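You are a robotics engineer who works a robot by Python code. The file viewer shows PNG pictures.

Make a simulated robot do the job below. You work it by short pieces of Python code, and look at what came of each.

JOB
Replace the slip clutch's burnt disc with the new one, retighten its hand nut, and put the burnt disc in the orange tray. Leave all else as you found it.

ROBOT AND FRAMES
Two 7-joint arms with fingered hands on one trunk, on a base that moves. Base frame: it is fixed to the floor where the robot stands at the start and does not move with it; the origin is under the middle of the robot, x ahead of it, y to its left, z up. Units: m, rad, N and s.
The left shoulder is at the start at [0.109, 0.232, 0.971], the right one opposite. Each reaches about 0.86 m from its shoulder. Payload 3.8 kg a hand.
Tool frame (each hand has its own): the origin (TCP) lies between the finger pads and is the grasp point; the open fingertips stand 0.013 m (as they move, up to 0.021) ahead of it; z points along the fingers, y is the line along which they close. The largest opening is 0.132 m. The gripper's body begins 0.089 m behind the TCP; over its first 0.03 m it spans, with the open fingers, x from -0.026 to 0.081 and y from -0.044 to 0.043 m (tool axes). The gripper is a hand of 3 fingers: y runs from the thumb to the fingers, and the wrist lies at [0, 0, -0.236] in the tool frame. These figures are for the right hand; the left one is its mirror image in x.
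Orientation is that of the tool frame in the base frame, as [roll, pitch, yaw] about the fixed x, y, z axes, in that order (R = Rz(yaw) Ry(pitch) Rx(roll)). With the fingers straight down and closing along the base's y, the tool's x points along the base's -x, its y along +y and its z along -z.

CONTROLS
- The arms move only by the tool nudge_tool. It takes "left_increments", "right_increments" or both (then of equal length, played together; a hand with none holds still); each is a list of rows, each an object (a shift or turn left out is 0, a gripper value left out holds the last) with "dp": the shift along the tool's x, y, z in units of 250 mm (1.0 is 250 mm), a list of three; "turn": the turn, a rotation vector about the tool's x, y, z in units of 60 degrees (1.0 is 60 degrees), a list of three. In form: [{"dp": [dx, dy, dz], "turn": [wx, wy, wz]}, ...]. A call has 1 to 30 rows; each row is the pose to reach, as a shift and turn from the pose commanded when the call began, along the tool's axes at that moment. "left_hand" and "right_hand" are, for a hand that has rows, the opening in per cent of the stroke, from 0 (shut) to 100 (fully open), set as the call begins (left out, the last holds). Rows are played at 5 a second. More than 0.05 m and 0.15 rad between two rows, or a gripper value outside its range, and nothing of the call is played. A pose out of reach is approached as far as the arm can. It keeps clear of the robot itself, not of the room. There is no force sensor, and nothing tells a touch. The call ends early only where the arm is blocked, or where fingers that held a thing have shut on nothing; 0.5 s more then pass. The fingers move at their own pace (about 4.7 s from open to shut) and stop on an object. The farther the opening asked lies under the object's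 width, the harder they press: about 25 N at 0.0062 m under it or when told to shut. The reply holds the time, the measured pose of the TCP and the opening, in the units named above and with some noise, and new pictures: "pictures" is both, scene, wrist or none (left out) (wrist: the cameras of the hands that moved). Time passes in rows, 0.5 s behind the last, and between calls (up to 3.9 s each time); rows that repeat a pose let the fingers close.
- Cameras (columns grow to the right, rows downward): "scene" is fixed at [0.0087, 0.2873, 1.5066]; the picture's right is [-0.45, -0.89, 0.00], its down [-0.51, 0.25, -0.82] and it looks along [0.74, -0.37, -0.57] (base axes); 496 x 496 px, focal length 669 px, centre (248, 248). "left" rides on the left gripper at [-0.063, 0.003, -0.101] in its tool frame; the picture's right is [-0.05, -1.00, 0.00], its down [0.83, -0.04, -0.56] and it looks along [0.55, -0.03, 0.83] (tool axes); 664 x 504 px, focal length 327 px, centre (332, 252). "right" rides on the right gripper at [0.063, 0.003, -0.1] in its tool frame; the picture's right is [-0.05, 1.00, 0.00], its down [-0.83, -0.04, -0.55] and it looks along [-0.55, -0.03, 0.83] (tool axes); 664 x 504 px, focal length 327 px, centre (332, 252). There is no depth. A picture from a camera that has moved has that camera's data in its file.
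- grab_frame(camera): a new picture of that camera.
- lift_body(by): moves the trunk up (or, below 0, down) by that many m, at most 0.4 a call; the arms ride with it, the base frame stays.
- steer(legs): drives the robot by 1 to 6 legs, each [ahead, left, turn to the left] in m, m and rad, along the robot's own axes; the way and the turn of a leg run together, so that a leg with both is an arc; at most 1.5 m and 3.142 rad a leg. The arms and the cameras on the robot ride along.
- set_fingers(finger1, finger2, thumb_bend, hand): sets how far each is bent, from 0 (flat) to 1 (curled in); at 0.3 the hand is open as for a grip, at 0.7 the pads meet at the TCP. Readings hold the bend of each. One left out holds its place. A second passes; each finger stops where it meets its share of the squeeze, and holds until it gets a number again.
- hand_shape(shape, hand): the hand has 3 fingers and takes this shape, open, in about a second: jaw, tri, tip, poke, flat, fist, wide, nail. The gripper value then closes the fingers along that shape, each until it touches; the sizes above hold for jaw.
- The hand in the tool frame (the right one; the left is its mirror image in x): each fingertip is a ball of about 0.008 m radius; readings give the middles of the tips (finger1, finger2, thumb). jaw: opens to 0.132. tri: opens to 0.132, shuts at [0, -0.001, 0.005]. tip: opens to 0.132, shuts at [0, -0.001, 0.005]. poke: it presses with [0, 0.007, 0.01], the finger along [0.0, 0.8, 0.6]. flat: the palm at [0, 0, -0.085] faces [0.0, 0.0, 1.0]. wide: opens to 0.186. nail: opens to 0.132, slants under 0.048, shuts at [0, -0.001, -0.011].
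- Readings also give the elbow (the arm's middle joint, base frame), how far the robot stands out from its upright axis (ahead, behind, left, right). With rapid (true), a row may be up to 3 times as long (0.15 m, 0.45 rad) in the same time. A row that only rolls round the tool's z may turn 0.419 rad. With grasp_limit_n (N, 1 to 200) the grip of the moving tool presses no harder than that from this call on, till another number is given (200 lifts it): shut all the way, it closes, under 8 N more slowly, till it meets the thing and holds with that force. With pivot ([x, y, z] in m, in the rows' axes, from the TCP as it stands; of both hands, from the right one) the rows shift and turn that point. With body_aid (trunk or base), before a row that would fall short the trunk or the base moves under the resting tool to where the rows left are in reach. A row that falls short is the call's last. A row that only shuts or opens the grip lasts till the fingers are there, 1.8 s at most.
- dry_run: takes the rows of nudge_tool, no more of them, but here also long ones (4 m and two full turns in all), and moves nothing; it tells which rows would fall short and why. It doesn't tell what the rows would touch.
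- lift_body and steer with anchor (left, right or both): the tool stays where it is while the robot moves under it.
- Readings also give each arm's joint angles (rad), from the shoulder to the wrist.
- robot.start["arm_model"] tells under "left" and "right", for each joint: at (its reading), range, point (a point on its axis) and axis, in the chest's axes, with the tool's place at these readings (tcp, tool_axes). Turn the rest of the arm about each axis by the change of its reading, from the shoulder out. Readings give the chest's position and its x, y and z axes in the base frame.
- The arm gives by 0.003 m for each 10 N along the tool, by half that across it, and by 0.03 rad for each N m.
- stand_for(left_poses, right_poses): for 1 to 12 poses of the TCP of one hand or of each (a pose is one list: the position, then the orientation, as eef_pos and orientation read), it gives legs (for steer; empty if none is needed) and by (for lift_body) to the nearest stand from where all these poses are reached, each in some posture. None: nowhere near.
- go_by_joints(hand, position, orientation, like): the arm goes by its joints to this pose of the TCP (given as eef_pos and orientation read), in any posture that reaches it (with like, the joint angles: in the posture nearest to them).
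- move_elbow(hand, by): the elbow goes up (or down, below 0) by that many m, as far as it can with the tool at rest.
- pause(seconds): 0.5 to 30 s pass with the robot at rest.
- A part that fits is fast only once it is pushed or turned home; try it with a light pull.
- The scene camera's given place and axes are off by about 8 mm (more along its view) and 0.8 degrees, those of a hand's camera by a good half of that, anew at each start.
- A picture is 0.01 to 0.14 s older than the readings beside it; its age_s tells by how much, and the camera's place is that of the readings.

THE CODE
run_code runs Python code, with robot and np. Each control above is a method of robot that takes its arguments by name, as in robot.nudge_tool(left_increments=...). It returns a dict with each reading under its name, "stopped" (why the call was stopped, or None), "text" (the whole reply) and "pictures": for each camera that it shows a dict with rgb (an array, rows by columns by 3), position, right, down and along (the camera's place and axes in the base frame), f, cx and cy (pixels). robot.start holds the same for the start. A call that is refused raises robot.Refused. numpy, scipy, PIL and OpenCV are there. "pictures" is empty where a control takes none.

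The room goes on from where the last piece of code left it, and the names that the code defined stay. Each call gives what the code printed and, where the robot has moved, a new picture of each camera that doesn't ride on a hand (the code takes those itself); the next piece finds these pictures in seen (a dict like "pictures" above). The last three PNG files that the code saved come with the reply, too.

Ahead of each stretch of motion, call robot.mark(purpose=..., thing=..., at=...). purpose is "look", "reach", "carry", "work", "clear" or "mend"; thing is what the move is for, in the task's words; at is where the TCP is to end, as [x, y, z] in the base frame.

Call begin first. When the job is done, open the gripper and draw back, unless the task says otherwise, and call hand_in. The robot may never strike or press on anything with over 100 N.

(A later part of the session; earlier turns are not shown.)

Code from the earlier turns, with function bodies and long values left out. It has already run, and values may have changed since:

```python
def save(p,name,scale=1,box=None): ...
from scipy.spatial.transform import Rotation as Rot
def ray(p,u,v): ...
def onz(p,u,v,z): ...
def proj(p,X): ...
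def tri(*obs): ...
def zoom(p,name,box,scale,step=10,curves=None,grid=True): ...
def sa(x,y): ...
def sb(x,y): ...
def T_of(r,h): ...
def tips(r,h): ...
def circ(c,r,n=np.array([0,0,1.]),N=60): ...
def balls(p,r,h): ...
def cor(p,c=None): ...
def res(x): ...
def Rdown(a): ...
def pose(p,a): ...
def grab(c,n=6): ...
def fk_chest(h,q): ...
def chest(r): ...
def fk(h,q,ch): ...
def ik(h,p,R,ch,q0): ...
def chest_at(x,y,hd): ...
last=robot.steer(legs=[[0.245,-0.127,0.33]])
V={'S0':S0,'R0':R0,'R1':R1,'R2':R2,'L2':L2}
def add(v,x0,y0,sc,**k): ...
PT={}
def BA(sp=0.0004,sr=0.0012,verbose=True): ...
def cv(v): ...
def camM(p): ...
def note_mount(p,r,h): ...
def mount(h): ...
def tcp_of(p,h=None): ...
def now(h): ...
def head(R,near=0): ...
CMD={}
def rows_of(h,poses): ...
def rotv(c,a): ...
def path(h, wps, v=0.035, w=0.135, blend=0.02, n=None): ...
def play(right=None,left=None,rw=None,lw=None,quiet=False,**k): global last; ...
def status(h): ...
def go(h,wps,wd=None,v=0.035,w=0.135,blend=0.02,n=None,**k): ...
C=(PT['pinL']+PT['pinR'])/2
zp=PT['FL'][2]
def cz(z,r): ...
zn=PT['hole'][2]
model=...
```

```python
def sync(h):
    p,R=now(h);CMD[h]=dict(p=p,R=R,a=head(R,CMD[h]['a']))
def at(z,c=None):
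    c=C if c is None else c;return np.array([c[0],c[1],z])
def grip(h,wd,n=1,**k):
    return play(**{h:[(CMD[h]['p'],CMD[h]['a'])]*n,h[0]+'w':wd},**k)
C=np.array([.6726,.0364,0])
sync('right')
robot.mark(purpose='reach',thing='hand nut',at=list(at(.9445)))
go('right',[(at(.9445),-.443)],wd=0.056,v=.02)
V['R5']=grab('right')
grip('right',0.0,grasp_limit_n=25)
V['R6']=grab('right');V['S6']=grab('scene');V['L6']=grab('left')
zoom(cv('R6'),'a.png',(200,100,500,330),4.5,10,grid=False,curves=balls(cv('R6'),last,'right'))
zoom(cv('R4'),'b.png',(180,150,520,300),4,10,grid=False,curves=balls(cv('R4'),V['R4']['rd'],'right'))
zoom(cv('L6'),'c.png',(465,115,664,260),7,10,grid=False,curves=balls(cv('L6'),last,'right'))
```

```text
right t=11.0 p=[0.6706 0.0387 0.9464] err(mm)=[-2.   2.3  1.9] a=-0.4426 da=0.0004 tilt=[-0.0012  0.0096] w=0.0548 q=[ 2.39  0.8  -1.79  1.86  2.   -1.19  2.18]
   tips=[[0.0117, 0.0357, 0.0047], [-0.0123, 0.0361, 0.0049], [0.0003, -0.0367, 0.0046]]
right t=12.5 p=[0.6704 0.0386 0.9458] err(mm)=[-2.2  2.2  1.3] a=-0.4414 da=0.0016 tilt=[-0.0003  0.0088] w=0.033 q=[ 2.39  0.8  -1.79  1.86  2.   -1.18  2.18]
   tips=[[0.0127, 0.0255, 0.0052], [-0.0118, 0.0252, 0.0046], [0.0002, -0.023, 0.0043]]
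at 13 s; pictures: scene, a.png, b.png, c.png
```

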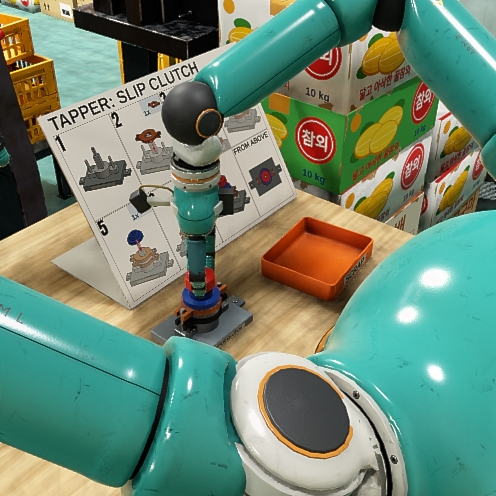

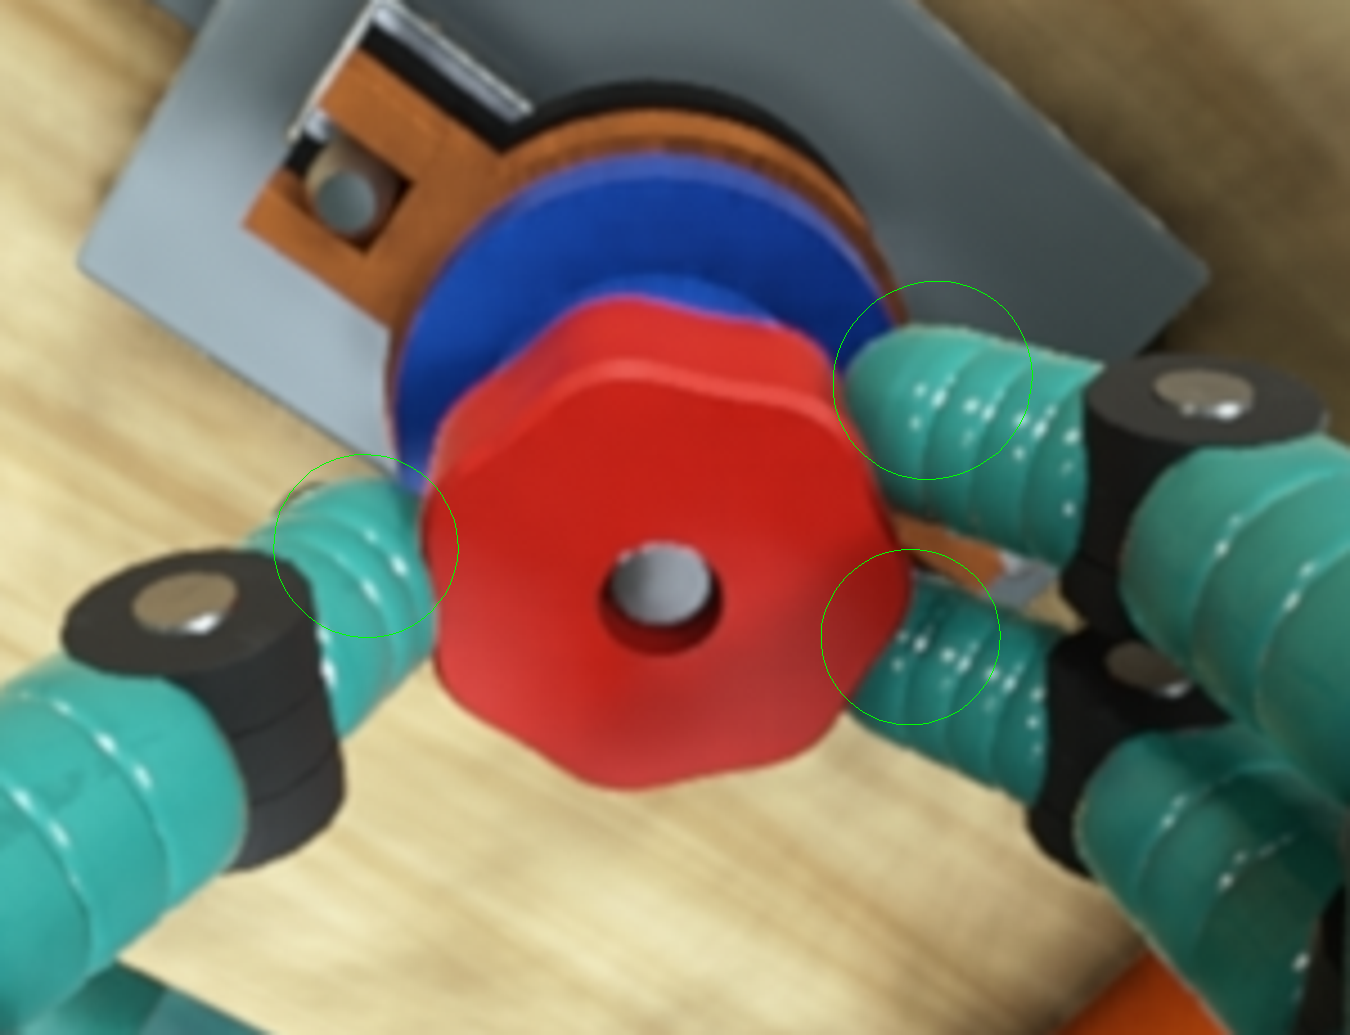

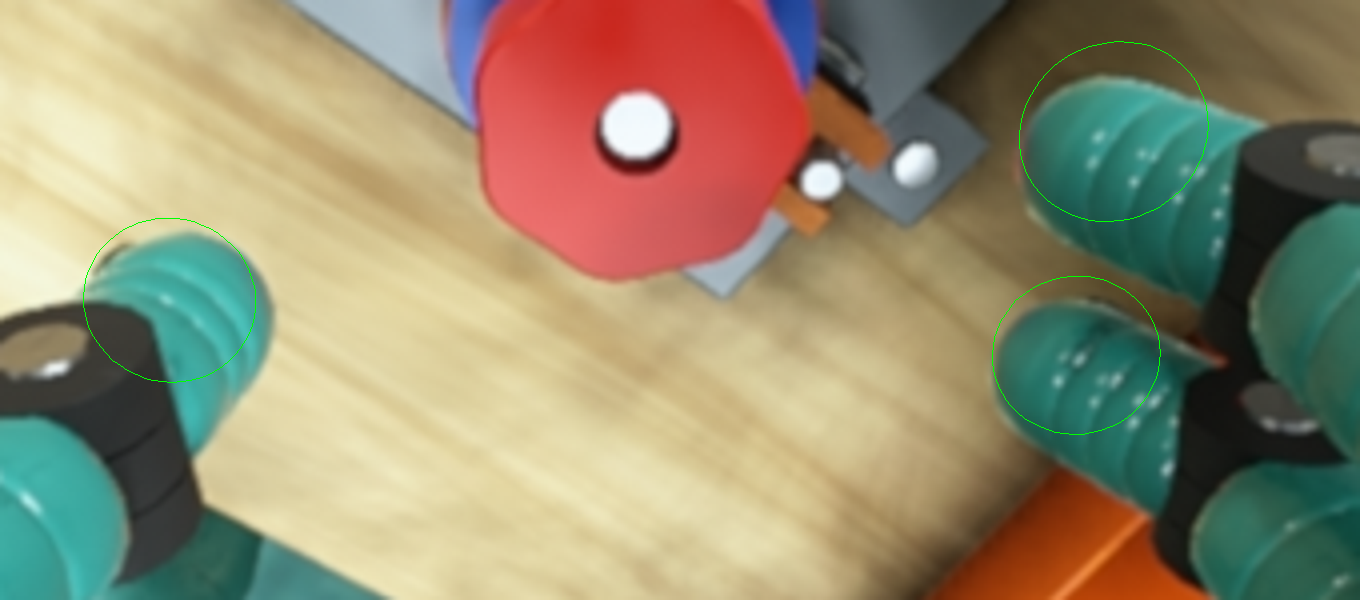

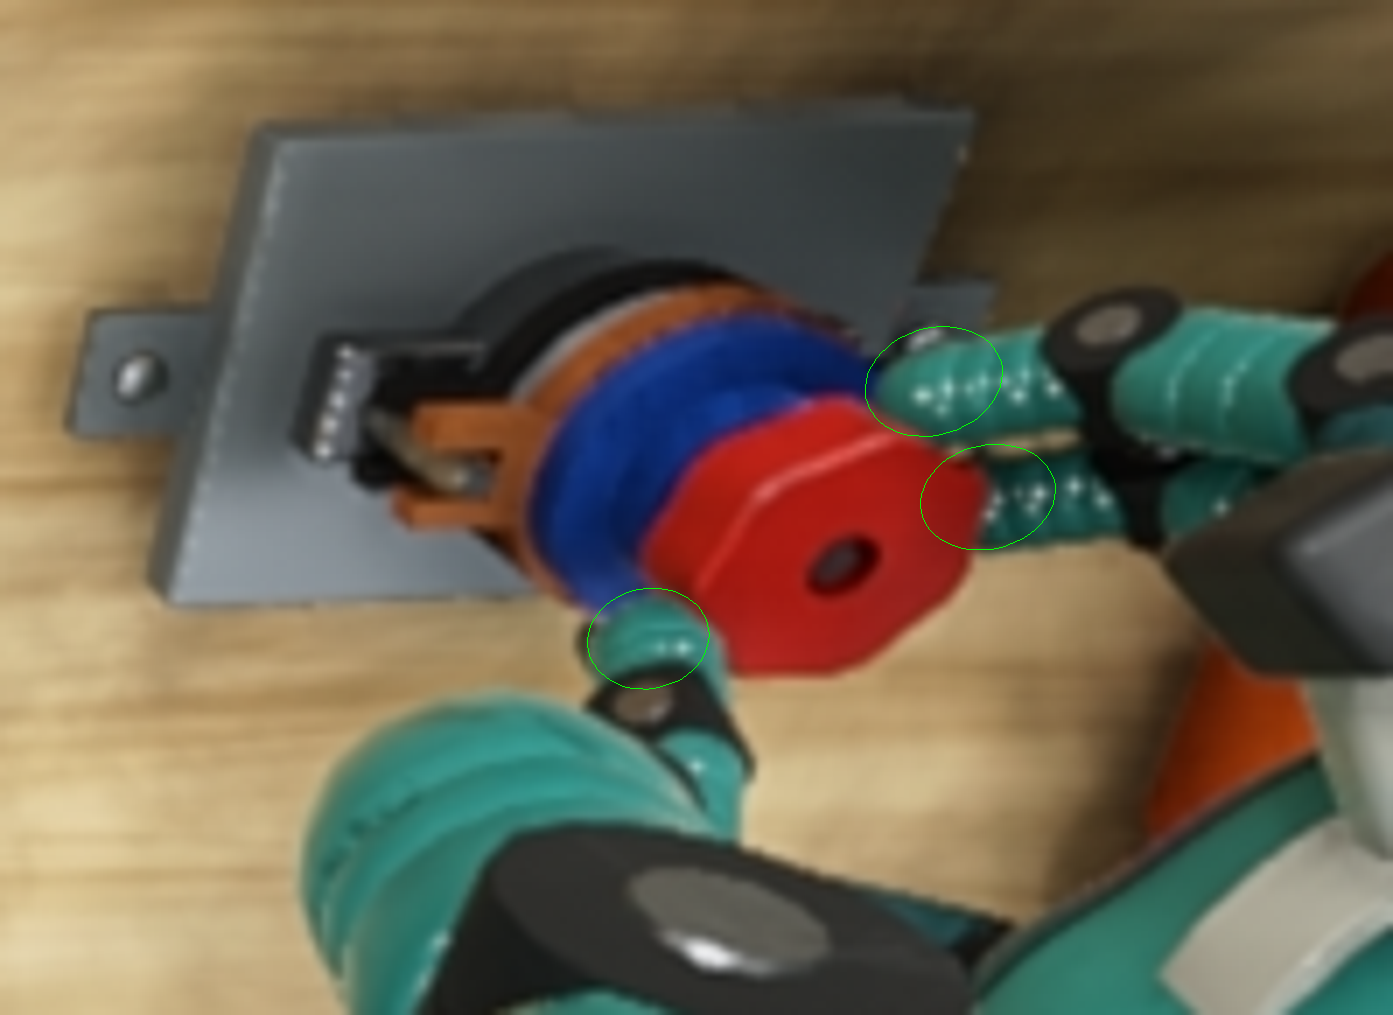

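```python
def tiltR(tx,ty): return Rot.from_rotvec([ty,-tx,0]).as_matrix()
CMD['right']=dict(p=np.array([.6719,.0383,.9442]),a=-.443,R=tiltR(-.0027,.0039)@Rdown(-.443));print(CMD['right']['R'][:,2])
def screw(h,da,dz,step=.28,keep=1.0,**k):
    c=CMD[h];p,R=now(h);off=(p-C)*[1,1,0];lag=(c['p']-p)*[1,1,0]
    N=int(np.ceil(abs(da)/step+1.5));ta=min(1.5,N/2);t=np.arange(1,N+1.)
    f=np.where(t<ta,t*t/2/ta,np.where(t>N-ta,N-ta-(N-t)**2/2/ta,t-ta/2))/(N-ta)
    ps=[(at(c['p'][2]+dz*x)+Rot.from_euler('z',da*x).apply(off)*(1-(1-keep)*x)+lag*max(0,1-abs(da*x)/1.0),c['a']+da*x) for x in f]
    return play(**{h:ps},**k)
robot.mark(purpose='work',thing='unscrew the hand nut',at=list(at(.947)))
try: screw('right',2.6,.002)
except robot.Refused as e:
    print(e); screw('right',2.6,.002,rapid=True)
V['R7']=grab('right');V['S7']=grab('scene');V['L7']=grab('left')
zoom(cv('R7'),'a.png',(180,20,510,320),4,10,grid=False)
zoom(cv('S7'),'b.png',(160,235,245,345),9,10,grid=False,curves=model[-2:])
zoom(cv('L7'),'c.png',(465,115,664,260),7,10,grid=False,curves=model[-2:])
```

```text
[-0.0027  0.0039 -1.    ]
right t=15.2 p=[0.674  0.0351 0.9462] err(mm)=[0.7 1.8 0. ] a=2.1608 da=0.0038 tilt=[-0.0016  0.0031] w=0.0324 q=[ 2.17  0.83 -1.51  1.87  1.84 -1.4  -0.36]
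   tips=[[0.0127, 0.0255, 0.0052], [-0.0118, 0.0252, 0.0046], [0.0002, -0.023, 0.0043]]
at 15 s; pictures: scene, a.png, b.png, c.png
```

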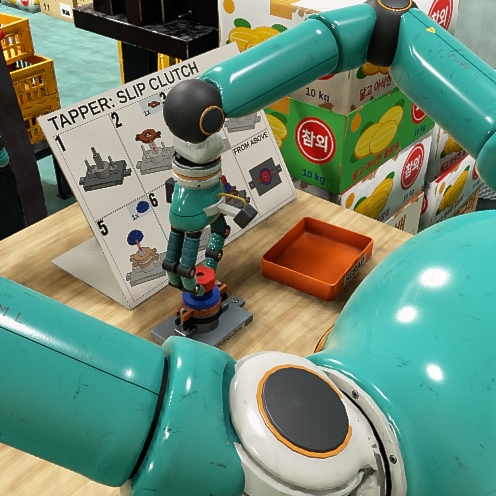

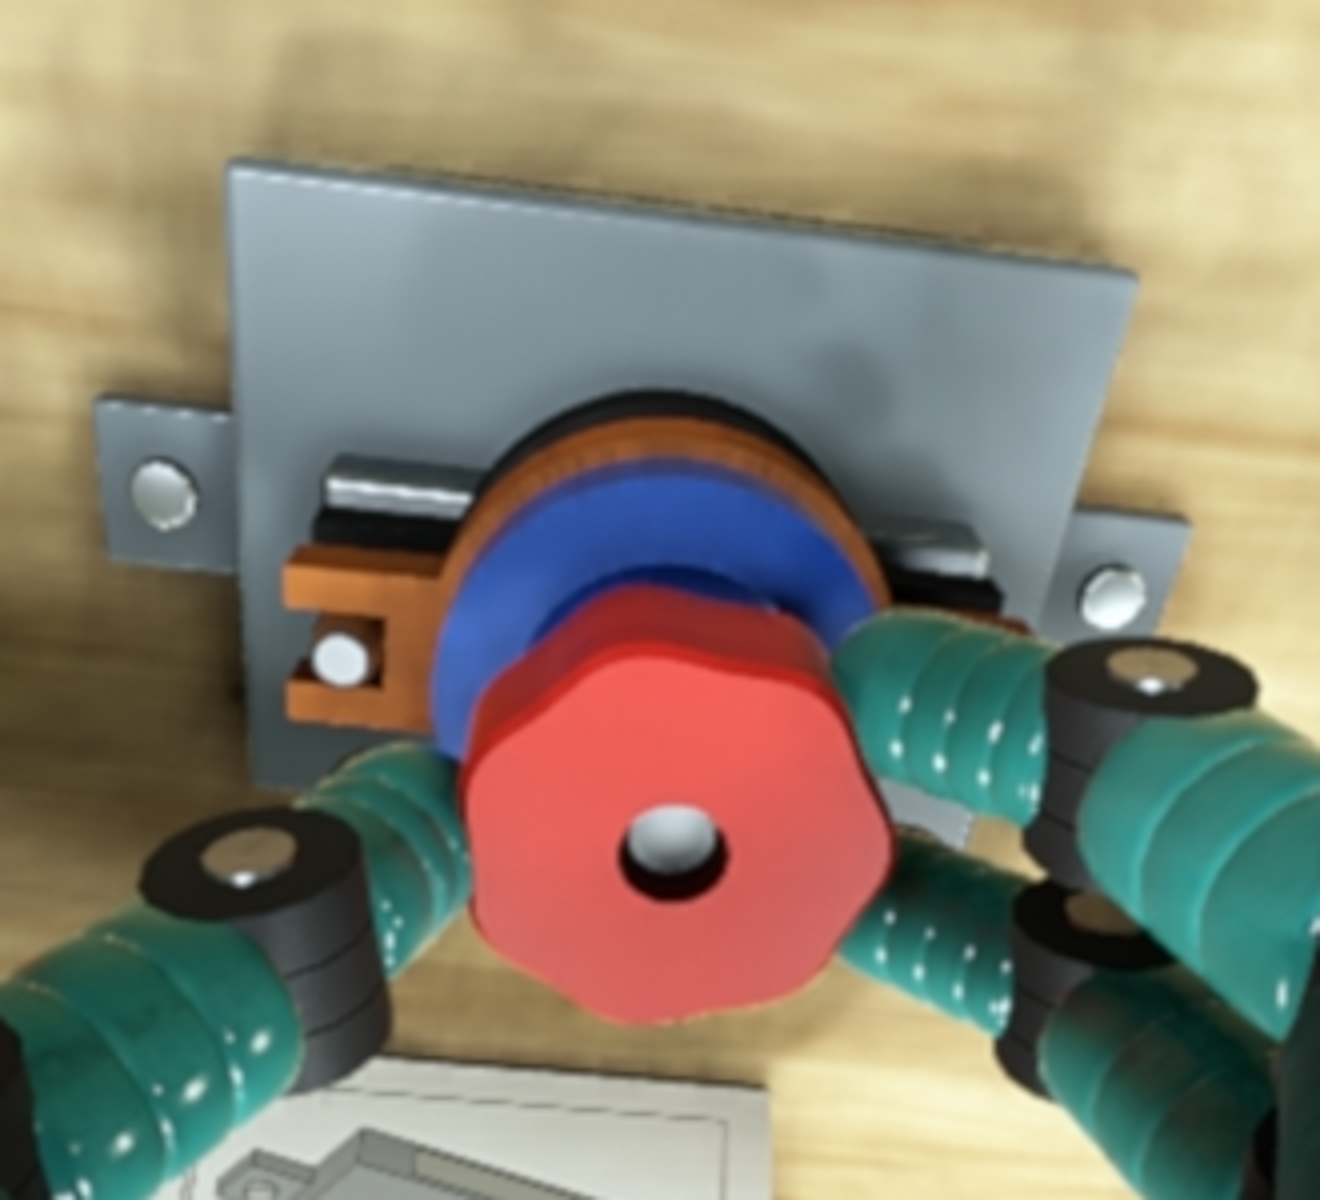

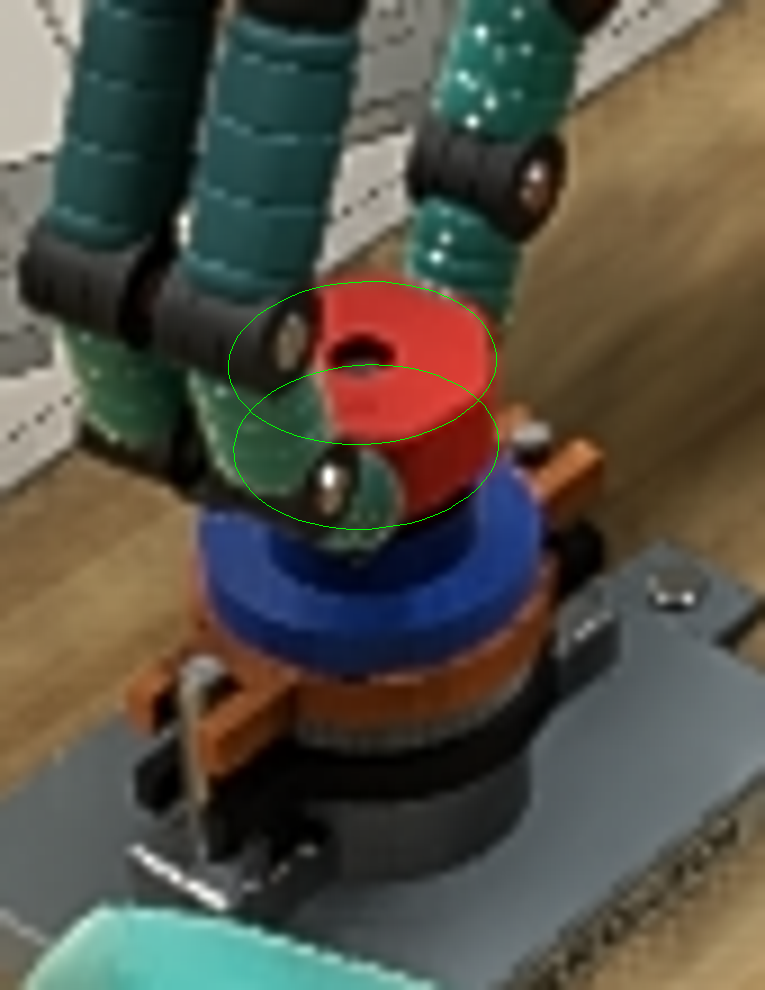

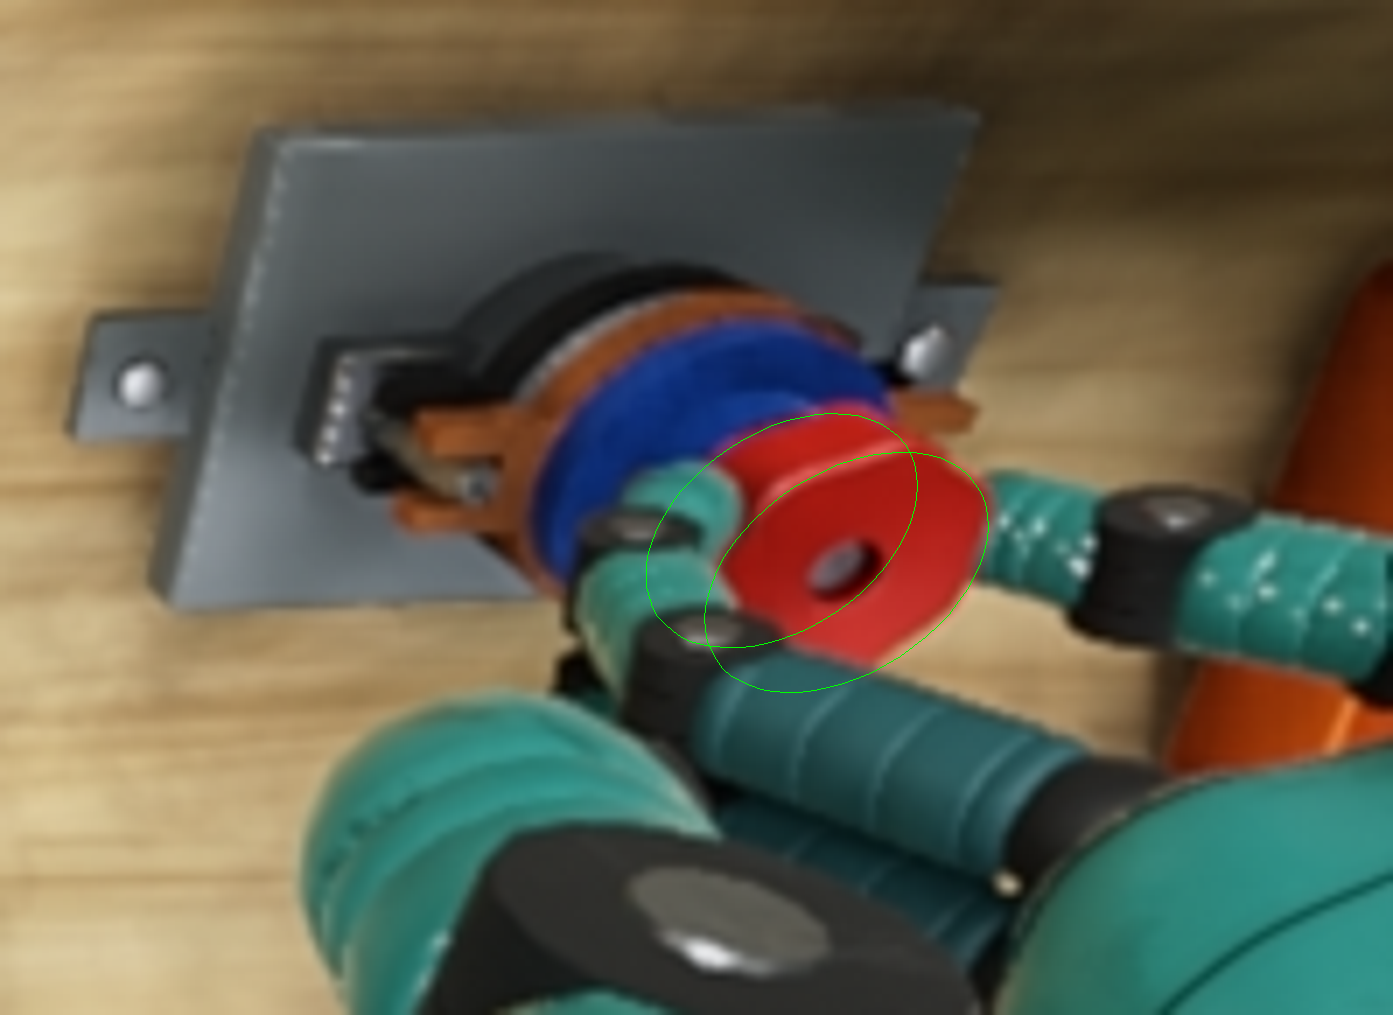

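```python
add('R7',180,20,4,FR=(231,168),FL=(1139,279),boltR=(163,494),boltL=(1113,598),pinR=(340,660),BR=(254,787),g3=(726,1121)) if False else None
add('R7',180,20,4,FR=(231,168),FL=(1139,279),boltR=(163,494),boltL=(1113,598),pinR=(340,660),BR=(254,787))
add('R6',200,100,4.5,FL=(78,265),BR=(1211,277),pinL=(346,204),hole=(661,598))
screw('right',2.4,.0025)
V['R8']=grab('right');V['S8']=grab('scene');V['L8']=grab('left')
zoom(cv('R8'),'a.png',(180,20,510,320),4,10,grid=False)
zoom(cv('S8'),'b.png',(160,235,245,345),9,10,grid=False,curves=model[-2:])
```

```text
right t=17.7 p=[0.6724 0.0384 0.9472] err(mm)=[ 0.   0.1 -1.5] a=4.5591 da=0.0021 tilt=[0.0018 0.0048] w=0.0317 q=[ 2.03  0.8  -1.33  1.86  1.75 -1.54 -2.72]
   tips=[[0.0118, 0.0241, 0.0052], [-0.0123, 0.024, 0.0055], [0.0008, -0.0239, 0.0036]]
at 18 s; pictures: scene, a.png, b.png
```

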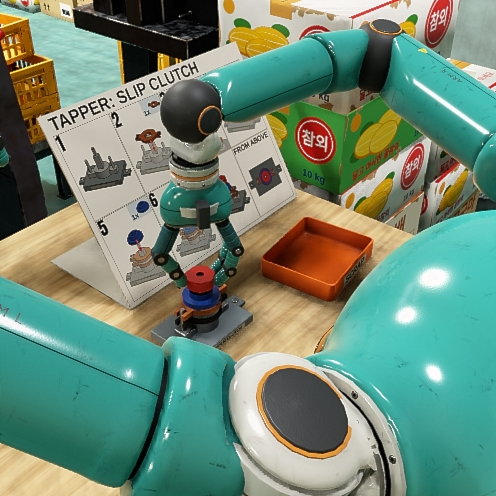

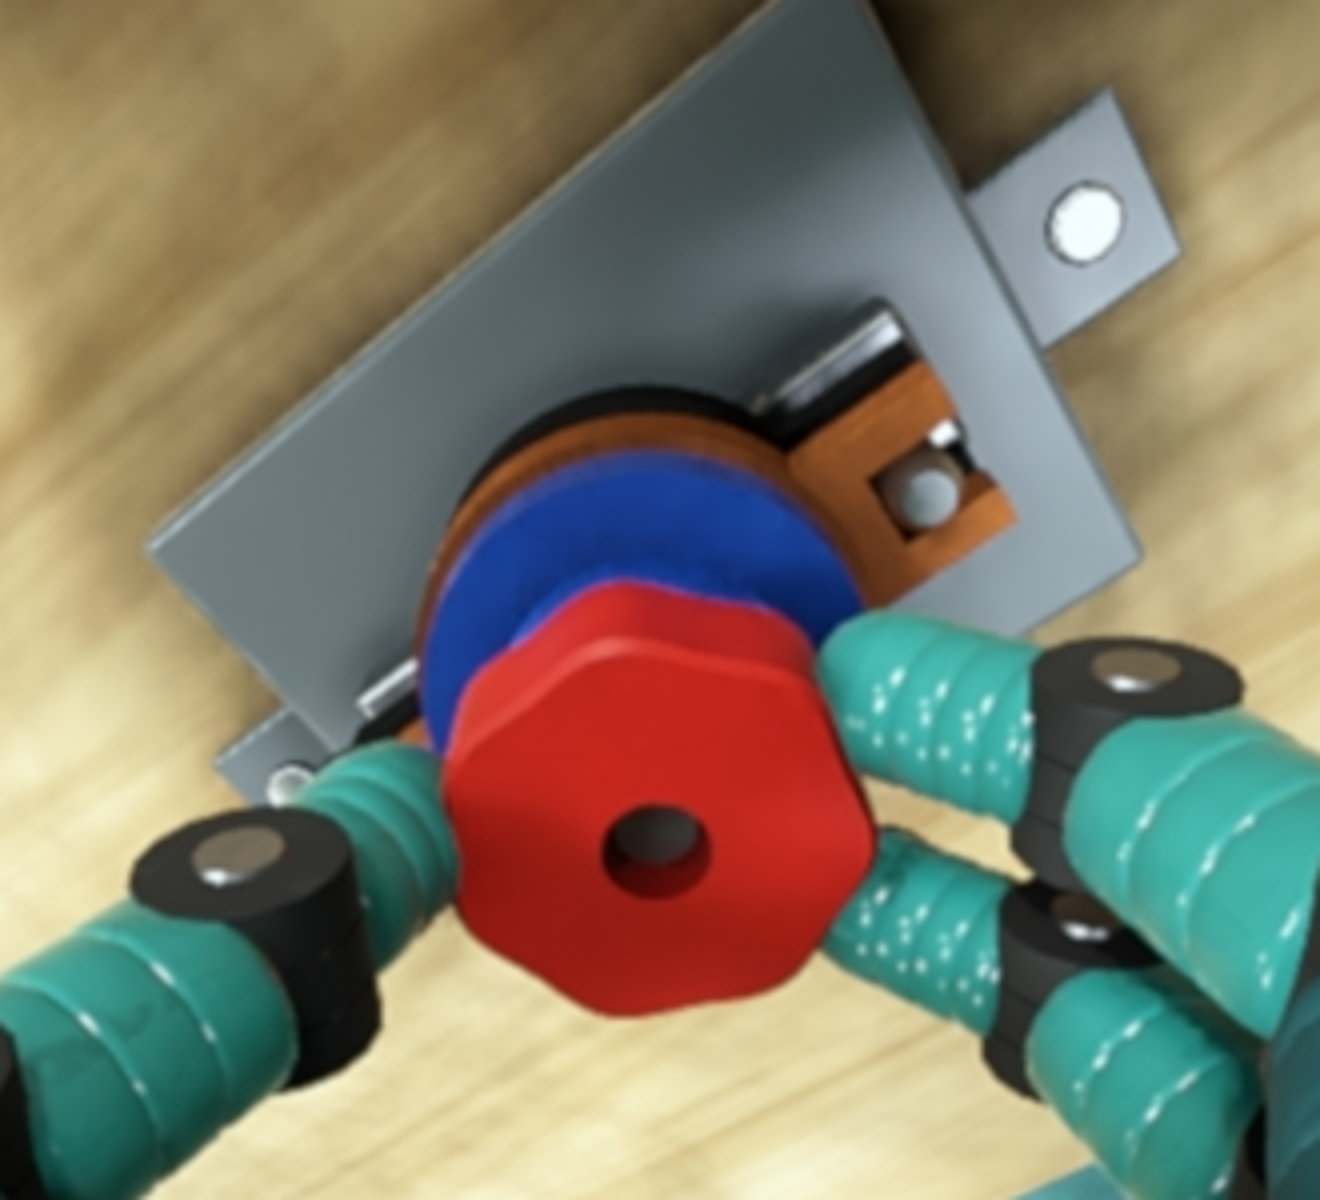

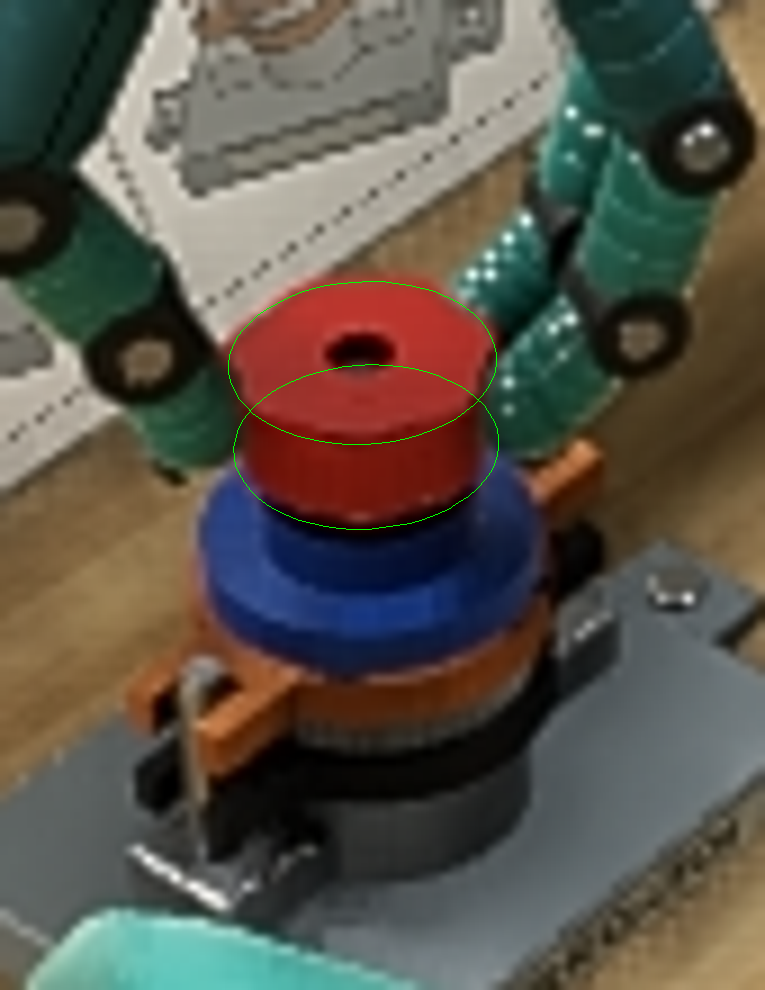

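```python
add('R8',180,20,4,BL=(147,552),FR=(1143,556),boltR=(1086,224),pinR=(930,497))
def ydir(a): return np.array([np.cos(a),np.sin(a),0])
def xdir(a): return np.array([-np.sin(a),np.cos(a),0])
F7=2*np.pi/7
def regrip(da,z,h='right'):
    a=CMD[h]['a']+da
    c=CMD[h]
    play(**{h:[(at(z,c['p']),c['a'])]*2,h[0]+'w':.051},quiet=True)
    go(h,[(at(z)-.0016*ydir(a),a)],w=.39)
    grip(h,0.0)
robot.mark(purpose='work',thing='unscrew the hand nut',at=list(at(.949)))
regrip(-6*F7,.9465)
V['R9']=grab('right')
screw('right',6*F7,.0045,step=.33)
V['R10']=grab('right');V['S10']=grab('scene')
zoom(cv('R9'),'c.png',(180,20,510,320),4,10,grid=False)
zoom(cv('R10'),'a.png',(180,20,510,320),4,10,grid=False)
zoom(cv('S10'),'b.png',(160,235,245,345),9,10,grid=False,curves=model[-2:])
```

```text
right t=22.2 p=[0.6703 0.0359 0.9471] err(mm)=[-1.2 -1.7  0.6] a=-0.8330 da=-0.0044 tilt=[ 0.0004 -0.0002] w=0.0513 q=[ 2.44  0.79 -1.84  1.87  2.04 -1.16  2.55]
   tips=[[0.0118, 0.033, 0.0048], [-0.0113, 0.0331, 0.0053], [0.001, -0.0347, 0.0042]]
right t=23.7 p=[0.6707 0.0357 0.9482] err(mm)=[-0.8 -1.9  1.7] a=-0.8282 da=0.0004 tilt=[ 0.0005 -0.0023] w=0.0323 q=[ 2.44  0.79 -1.84  1.86  2.04 -1.16  2.55]
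   tips=[[0.0118, 0.0241, 0.004], [-0.012, 0.0223, 0.0047], [-0.0002, -0.0253, 0.0033]]
right t=27.7 p=[0.6692 0.037  0.9482] err(mm)=[-1.7 -0.4 -2.8] a=4.5619 da=0.0049 tilt=[-0.0023 -0.004 ] w=0.0315 q=[ 2.03  0.79 -1.32  1.86  1.76 -1.55 -2.72]
   tips=[[0.0118, 0.0241, 0.004], [-0.012, 0.0223, 0.0047], [-0.0002, -0.0253, 0.0033]]
at 28 s; pictures: scene, c.png, a.png, b.png
```

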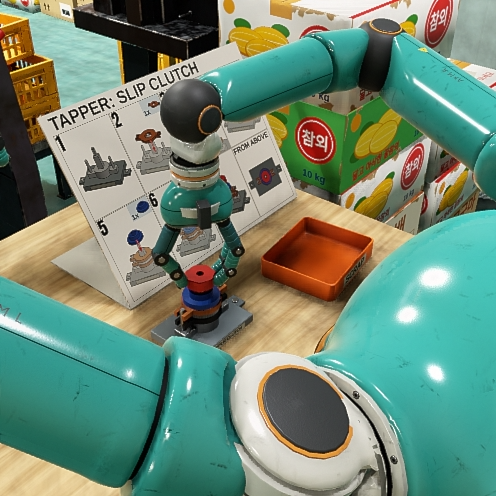

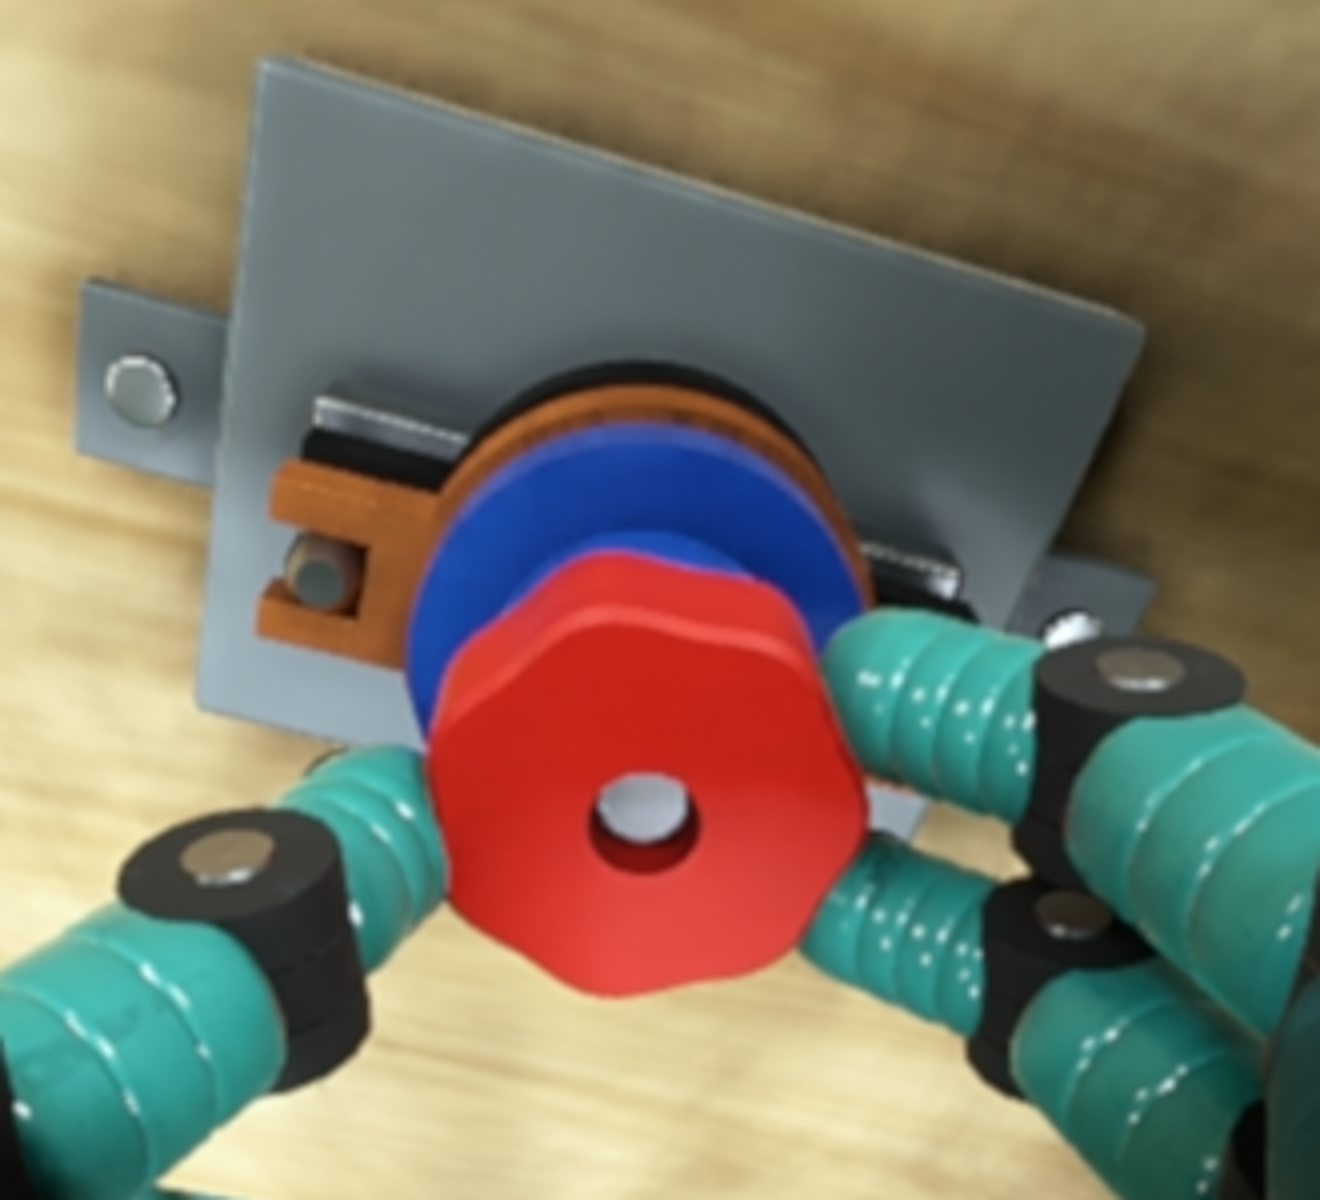

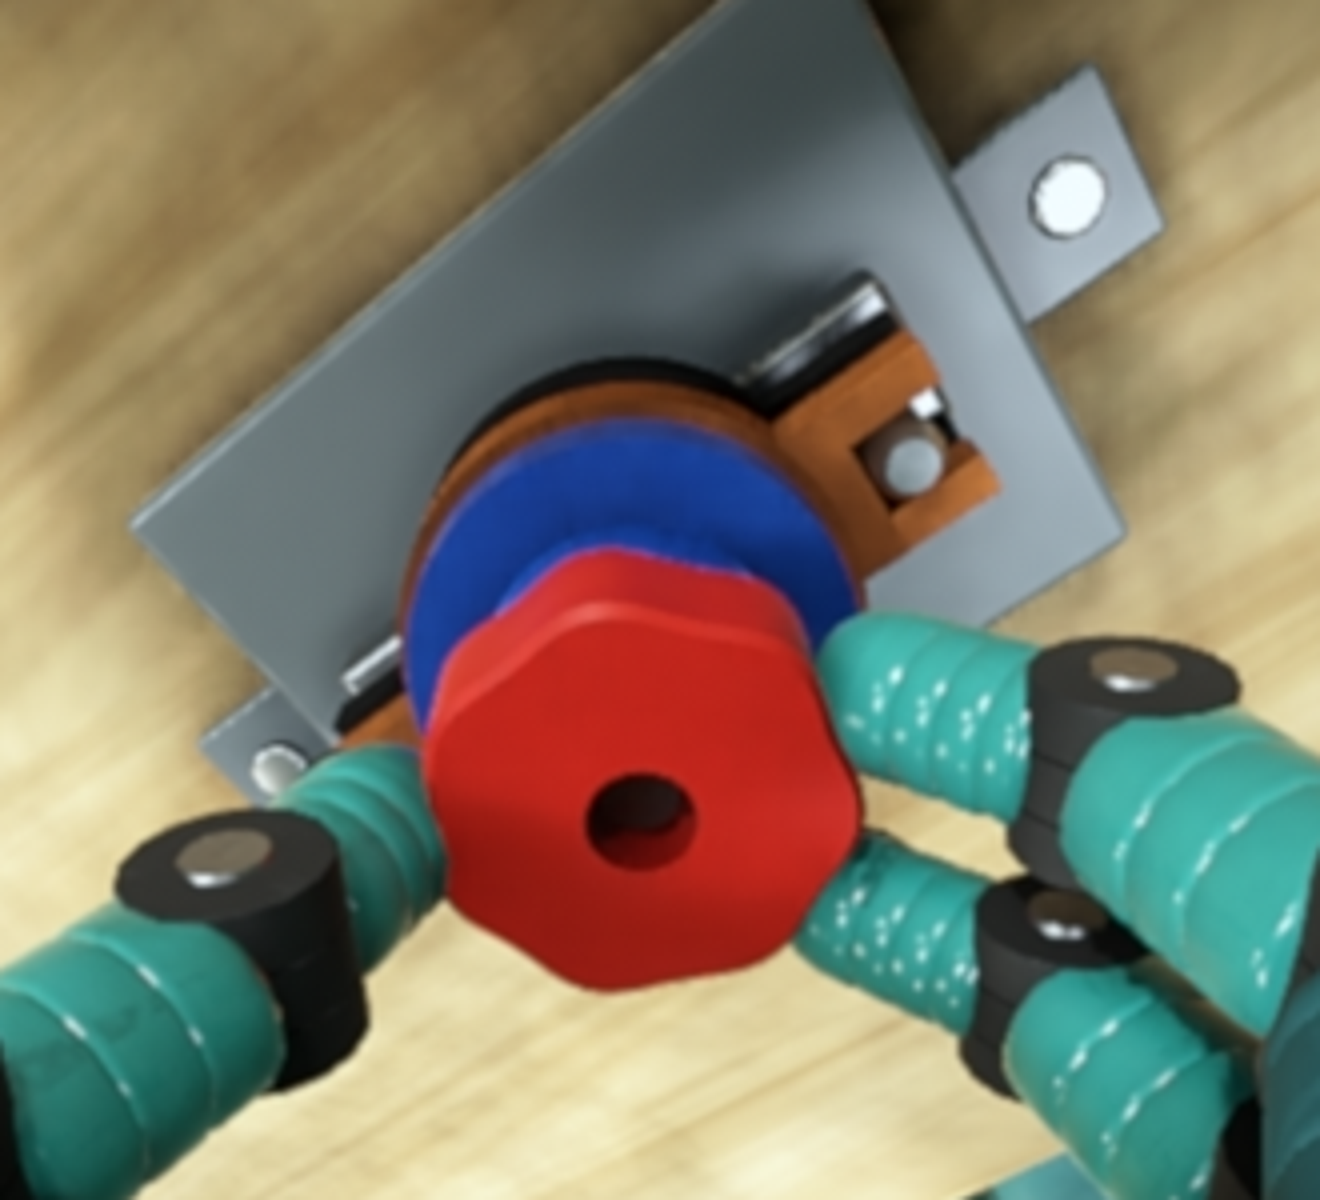

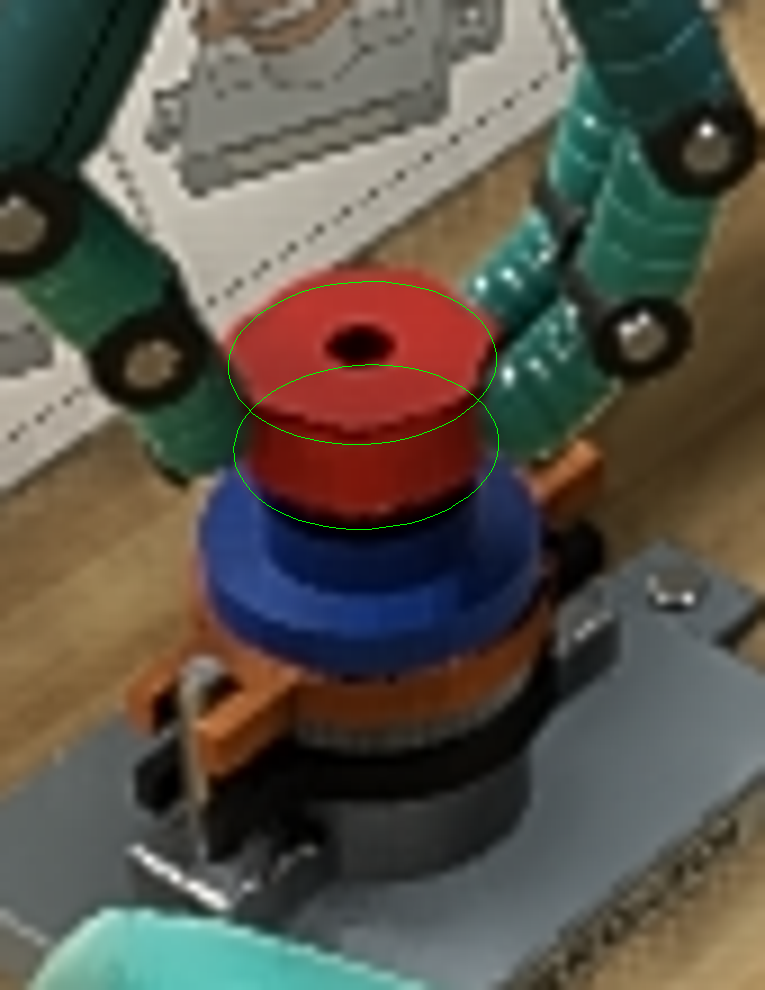

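```python
add('R9',180,20,4,BL=(259,67),BR=(1146,332),FL=(196,708),boltL=(141,391),pinL=(317,583))
add('R10',180,20,4,BL=(130,528),FR=(1127,534),boltR=(1068,198),pinR=(914,465),boltL=(278,771))
def screw(h,da,dz,step=.33,off=.0016,**k):
    c=CMD[h]
    N=int(np.ceil(abs(da)/step+1.5));ta=min(1.5,N/2);t=np.arange(1,N+1.)
    f=np.where(t<ta,t*t/2/ta,np.where(t>N-ta,N-ta-(N-t)**2/2/ta,t-ta/2))/(N-ta)
    lag=(c['p']-C+off*ydir(c['a']))*[1,1,0]
    ps=[(at(c['p'][2]+dz*x)-off*ydir(c['a']+da*x)+lag*max(0,1-abs(da*x)),c['a']+da*x) for x in f]
    return play(**{h:ps},**k)
regrip(-6*F7,.948)
screw('right',6*F7,.0045)
V['R11']=grab('right');V['S11']=grab('scene')
zoom(cv('R11'),'a.png',(180,20,510,320),4,10,grid=False)
zoom(cv('S11'),'b.png',(160,235,245,345),9,10,grid=False,curves=model[-2:])
BA(sp=.0008,sr=.003)
```

```text
right t=32.1 p=[0.6715 0.0368 0.9491] err(mm)=[-0.1 -0.8  1.1] a=-0.8301 da=-0.0015 tilt=[-0.0013 -0.0001] w=0.0507 q=[ 2.42  0.8  -1.82  1.86  2.02 -1.18  2.55]
   tips=[[0.0123, 0.0328, 0.0055], [-0.0119, 0.0327, 0.0052], [-0.0003, -0.0349, 0.0041]]
right t=33.6 p=[0.6715 0.037  0.9488] err(mm)=[-0.  -0.5  0.8] a=-0.8309 da=-0.0023 tilt=[-0.0011 -0.0003] w=0.0324 q=[ 2.42  0.79 -1.82  1.86  2.02 -1.18  2.55]
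   tips=[[0.0117, 0.0234, 0.0045], [-0.012, 0.0233, 0.0054], [0.0, -0.0263, 0.004]]
right t=37.6 p=[0.6706 0.0386 0.9512] err(mm)=[-2.2  0.6 -1.3] a=4.5585 da=0.0015 tilt=[-0.0058  0.0022] w=0.0318 q=[ 2.02  0.79 -1.3   1.85  1.75 -1.56 -2.72]
   tips=[[0.0117, 0.0234, 0.0045], [-0.012, 0.0233, 0.0054], [-0.0004, -0.0252, 0.0046]]
cost 56.674957435734726 318
scene [-0.0074  0.0146 -0.0002 -0.0097 -0.0032 -0.005 ] [0.0028 0.0025 0.0027 0.003  0.003  0.0029]
right [-0.0021  0.0047 -0.0055 -0.0041 -0.0053 -0.0007] [0.0005 0.0011 0.0017 0.002  0.0023 0.0029]
left [ 0.0016  0.0038  0.0056  0.0005 -0.0045 -0.0011] [0.002  0.0024 0.0027 0.0046 0.0046 0.0044]
S0 None rms 0.24 []
R0 [ 0.0007  0.0002 -0.0001 -0.002  -0.0004 -0.0017] rms 0.28 []
R1 [ 0.0004  0.0023 -0.0011  0.0005  0.0008 -0.0037] rms 0.36 []
R2 [-0.0005  0.0002 -0.0001 -0.0019  0.0017 -0.0008] rms 0.34 []
L2 [ 0.0001  0.0001  0.0001  0.0001 -0.0006 -0.0002] rms 0.3 []
R3 [ 0.0006 -0.0004  0.0001  0.0012 -0.0006  0.0026] rms 0.13 []
R4 [-0.0003  0.0011 -0.001  -0.0004 -0.0006 -0.0021] rms 0.2 []
R6 [ 0.0003 -0.0002  0.0003 -0.0019  0.0003  0.0007] rms 0.14 []
R7 [ 0.     -0.0005 -0.0003  0.0009 -0.0001  0.0003] rms 0.27 []
R8 [-0.     -0.0002  0.0003 -0.0001 -0.0004  0.0009] rms 0.11 []
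R9 [ 0.0001 -0.0003  0.0013  0.0011 -0.0006  0.0003] rms 0.2 []
R10 [-0.0005  0.     -0.0002  0.0008 -0.0005 -0.0006] rms 0.22 []
BL [0.6876 0.109  0.8636] [0.0005 0.0005 0.0019]
BR [0.7374 0.0014 0.8638] [0.0005 0.0005 0.0019]
FL [0.6078 0.0728 0.8636] [0.0005 0.0005 0.0019]
FR [ 0.6568 -0.0346  0.8635] [0.0004 0.0004 0.0019]
bdL [0.7549 0.1156 0.8555] [0.0007 0.0006 0.0021]
bdR [ 0.9276 -0.2632  0.8552] [0.0018 0.0013 0.0026]
boltL [0.6427 0.1029 0.8587] [0.0005 0.0005 0.0019]
boltR [ 0.7021 -0.0282  0.8588] [0.0005 0.0005 0.0019]
g1 [ 0.8853 -0.1641  0.8639] [0.0013 0.001  0.0024]
g2 [ 0.8442 -0.0728  0.8627] [0.0009 0.0008 0.0021]
g3 [0.8022 0.0184 0.8627] [0.0007 0.0006 0.0021]
hole [0.6724 0.0371 0.948 ] [0.0004 0.0004 0.0019]
m1 [ 0.9443 -0.1371  0.9762] [0.0021 0.0012 0.0028]
m2 [ 0.9029 -0.0457  0.9763] [0.0015 0.001  0.0025]
m3 [0.8613 0.0448 0.9764] [0.0011 0.0009 0.0023]
pinL [0.6571 0.0708 0.912 ] [0.0004 0.0004 0.0019]
pinR [0.6876 0.0035 0.912 ] [0.0004 0.0004 0.0019]
t1 [ 0.9942 -0.1095  1.0943] [0.0027 0.0012 0.0027]
t2 [ 0.9591 -0.0195  1.0914] [0.0019 0.0011 0.0024]
t3 [0.9207 0.0717 1.0895] [0.0014 0.0011 0.0023]
tc [ 0.6862 -0.4037  0.8509] [0.0016 0.0016 0.0024]
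at 38 s; pictures: scene, a.png, b.png
```

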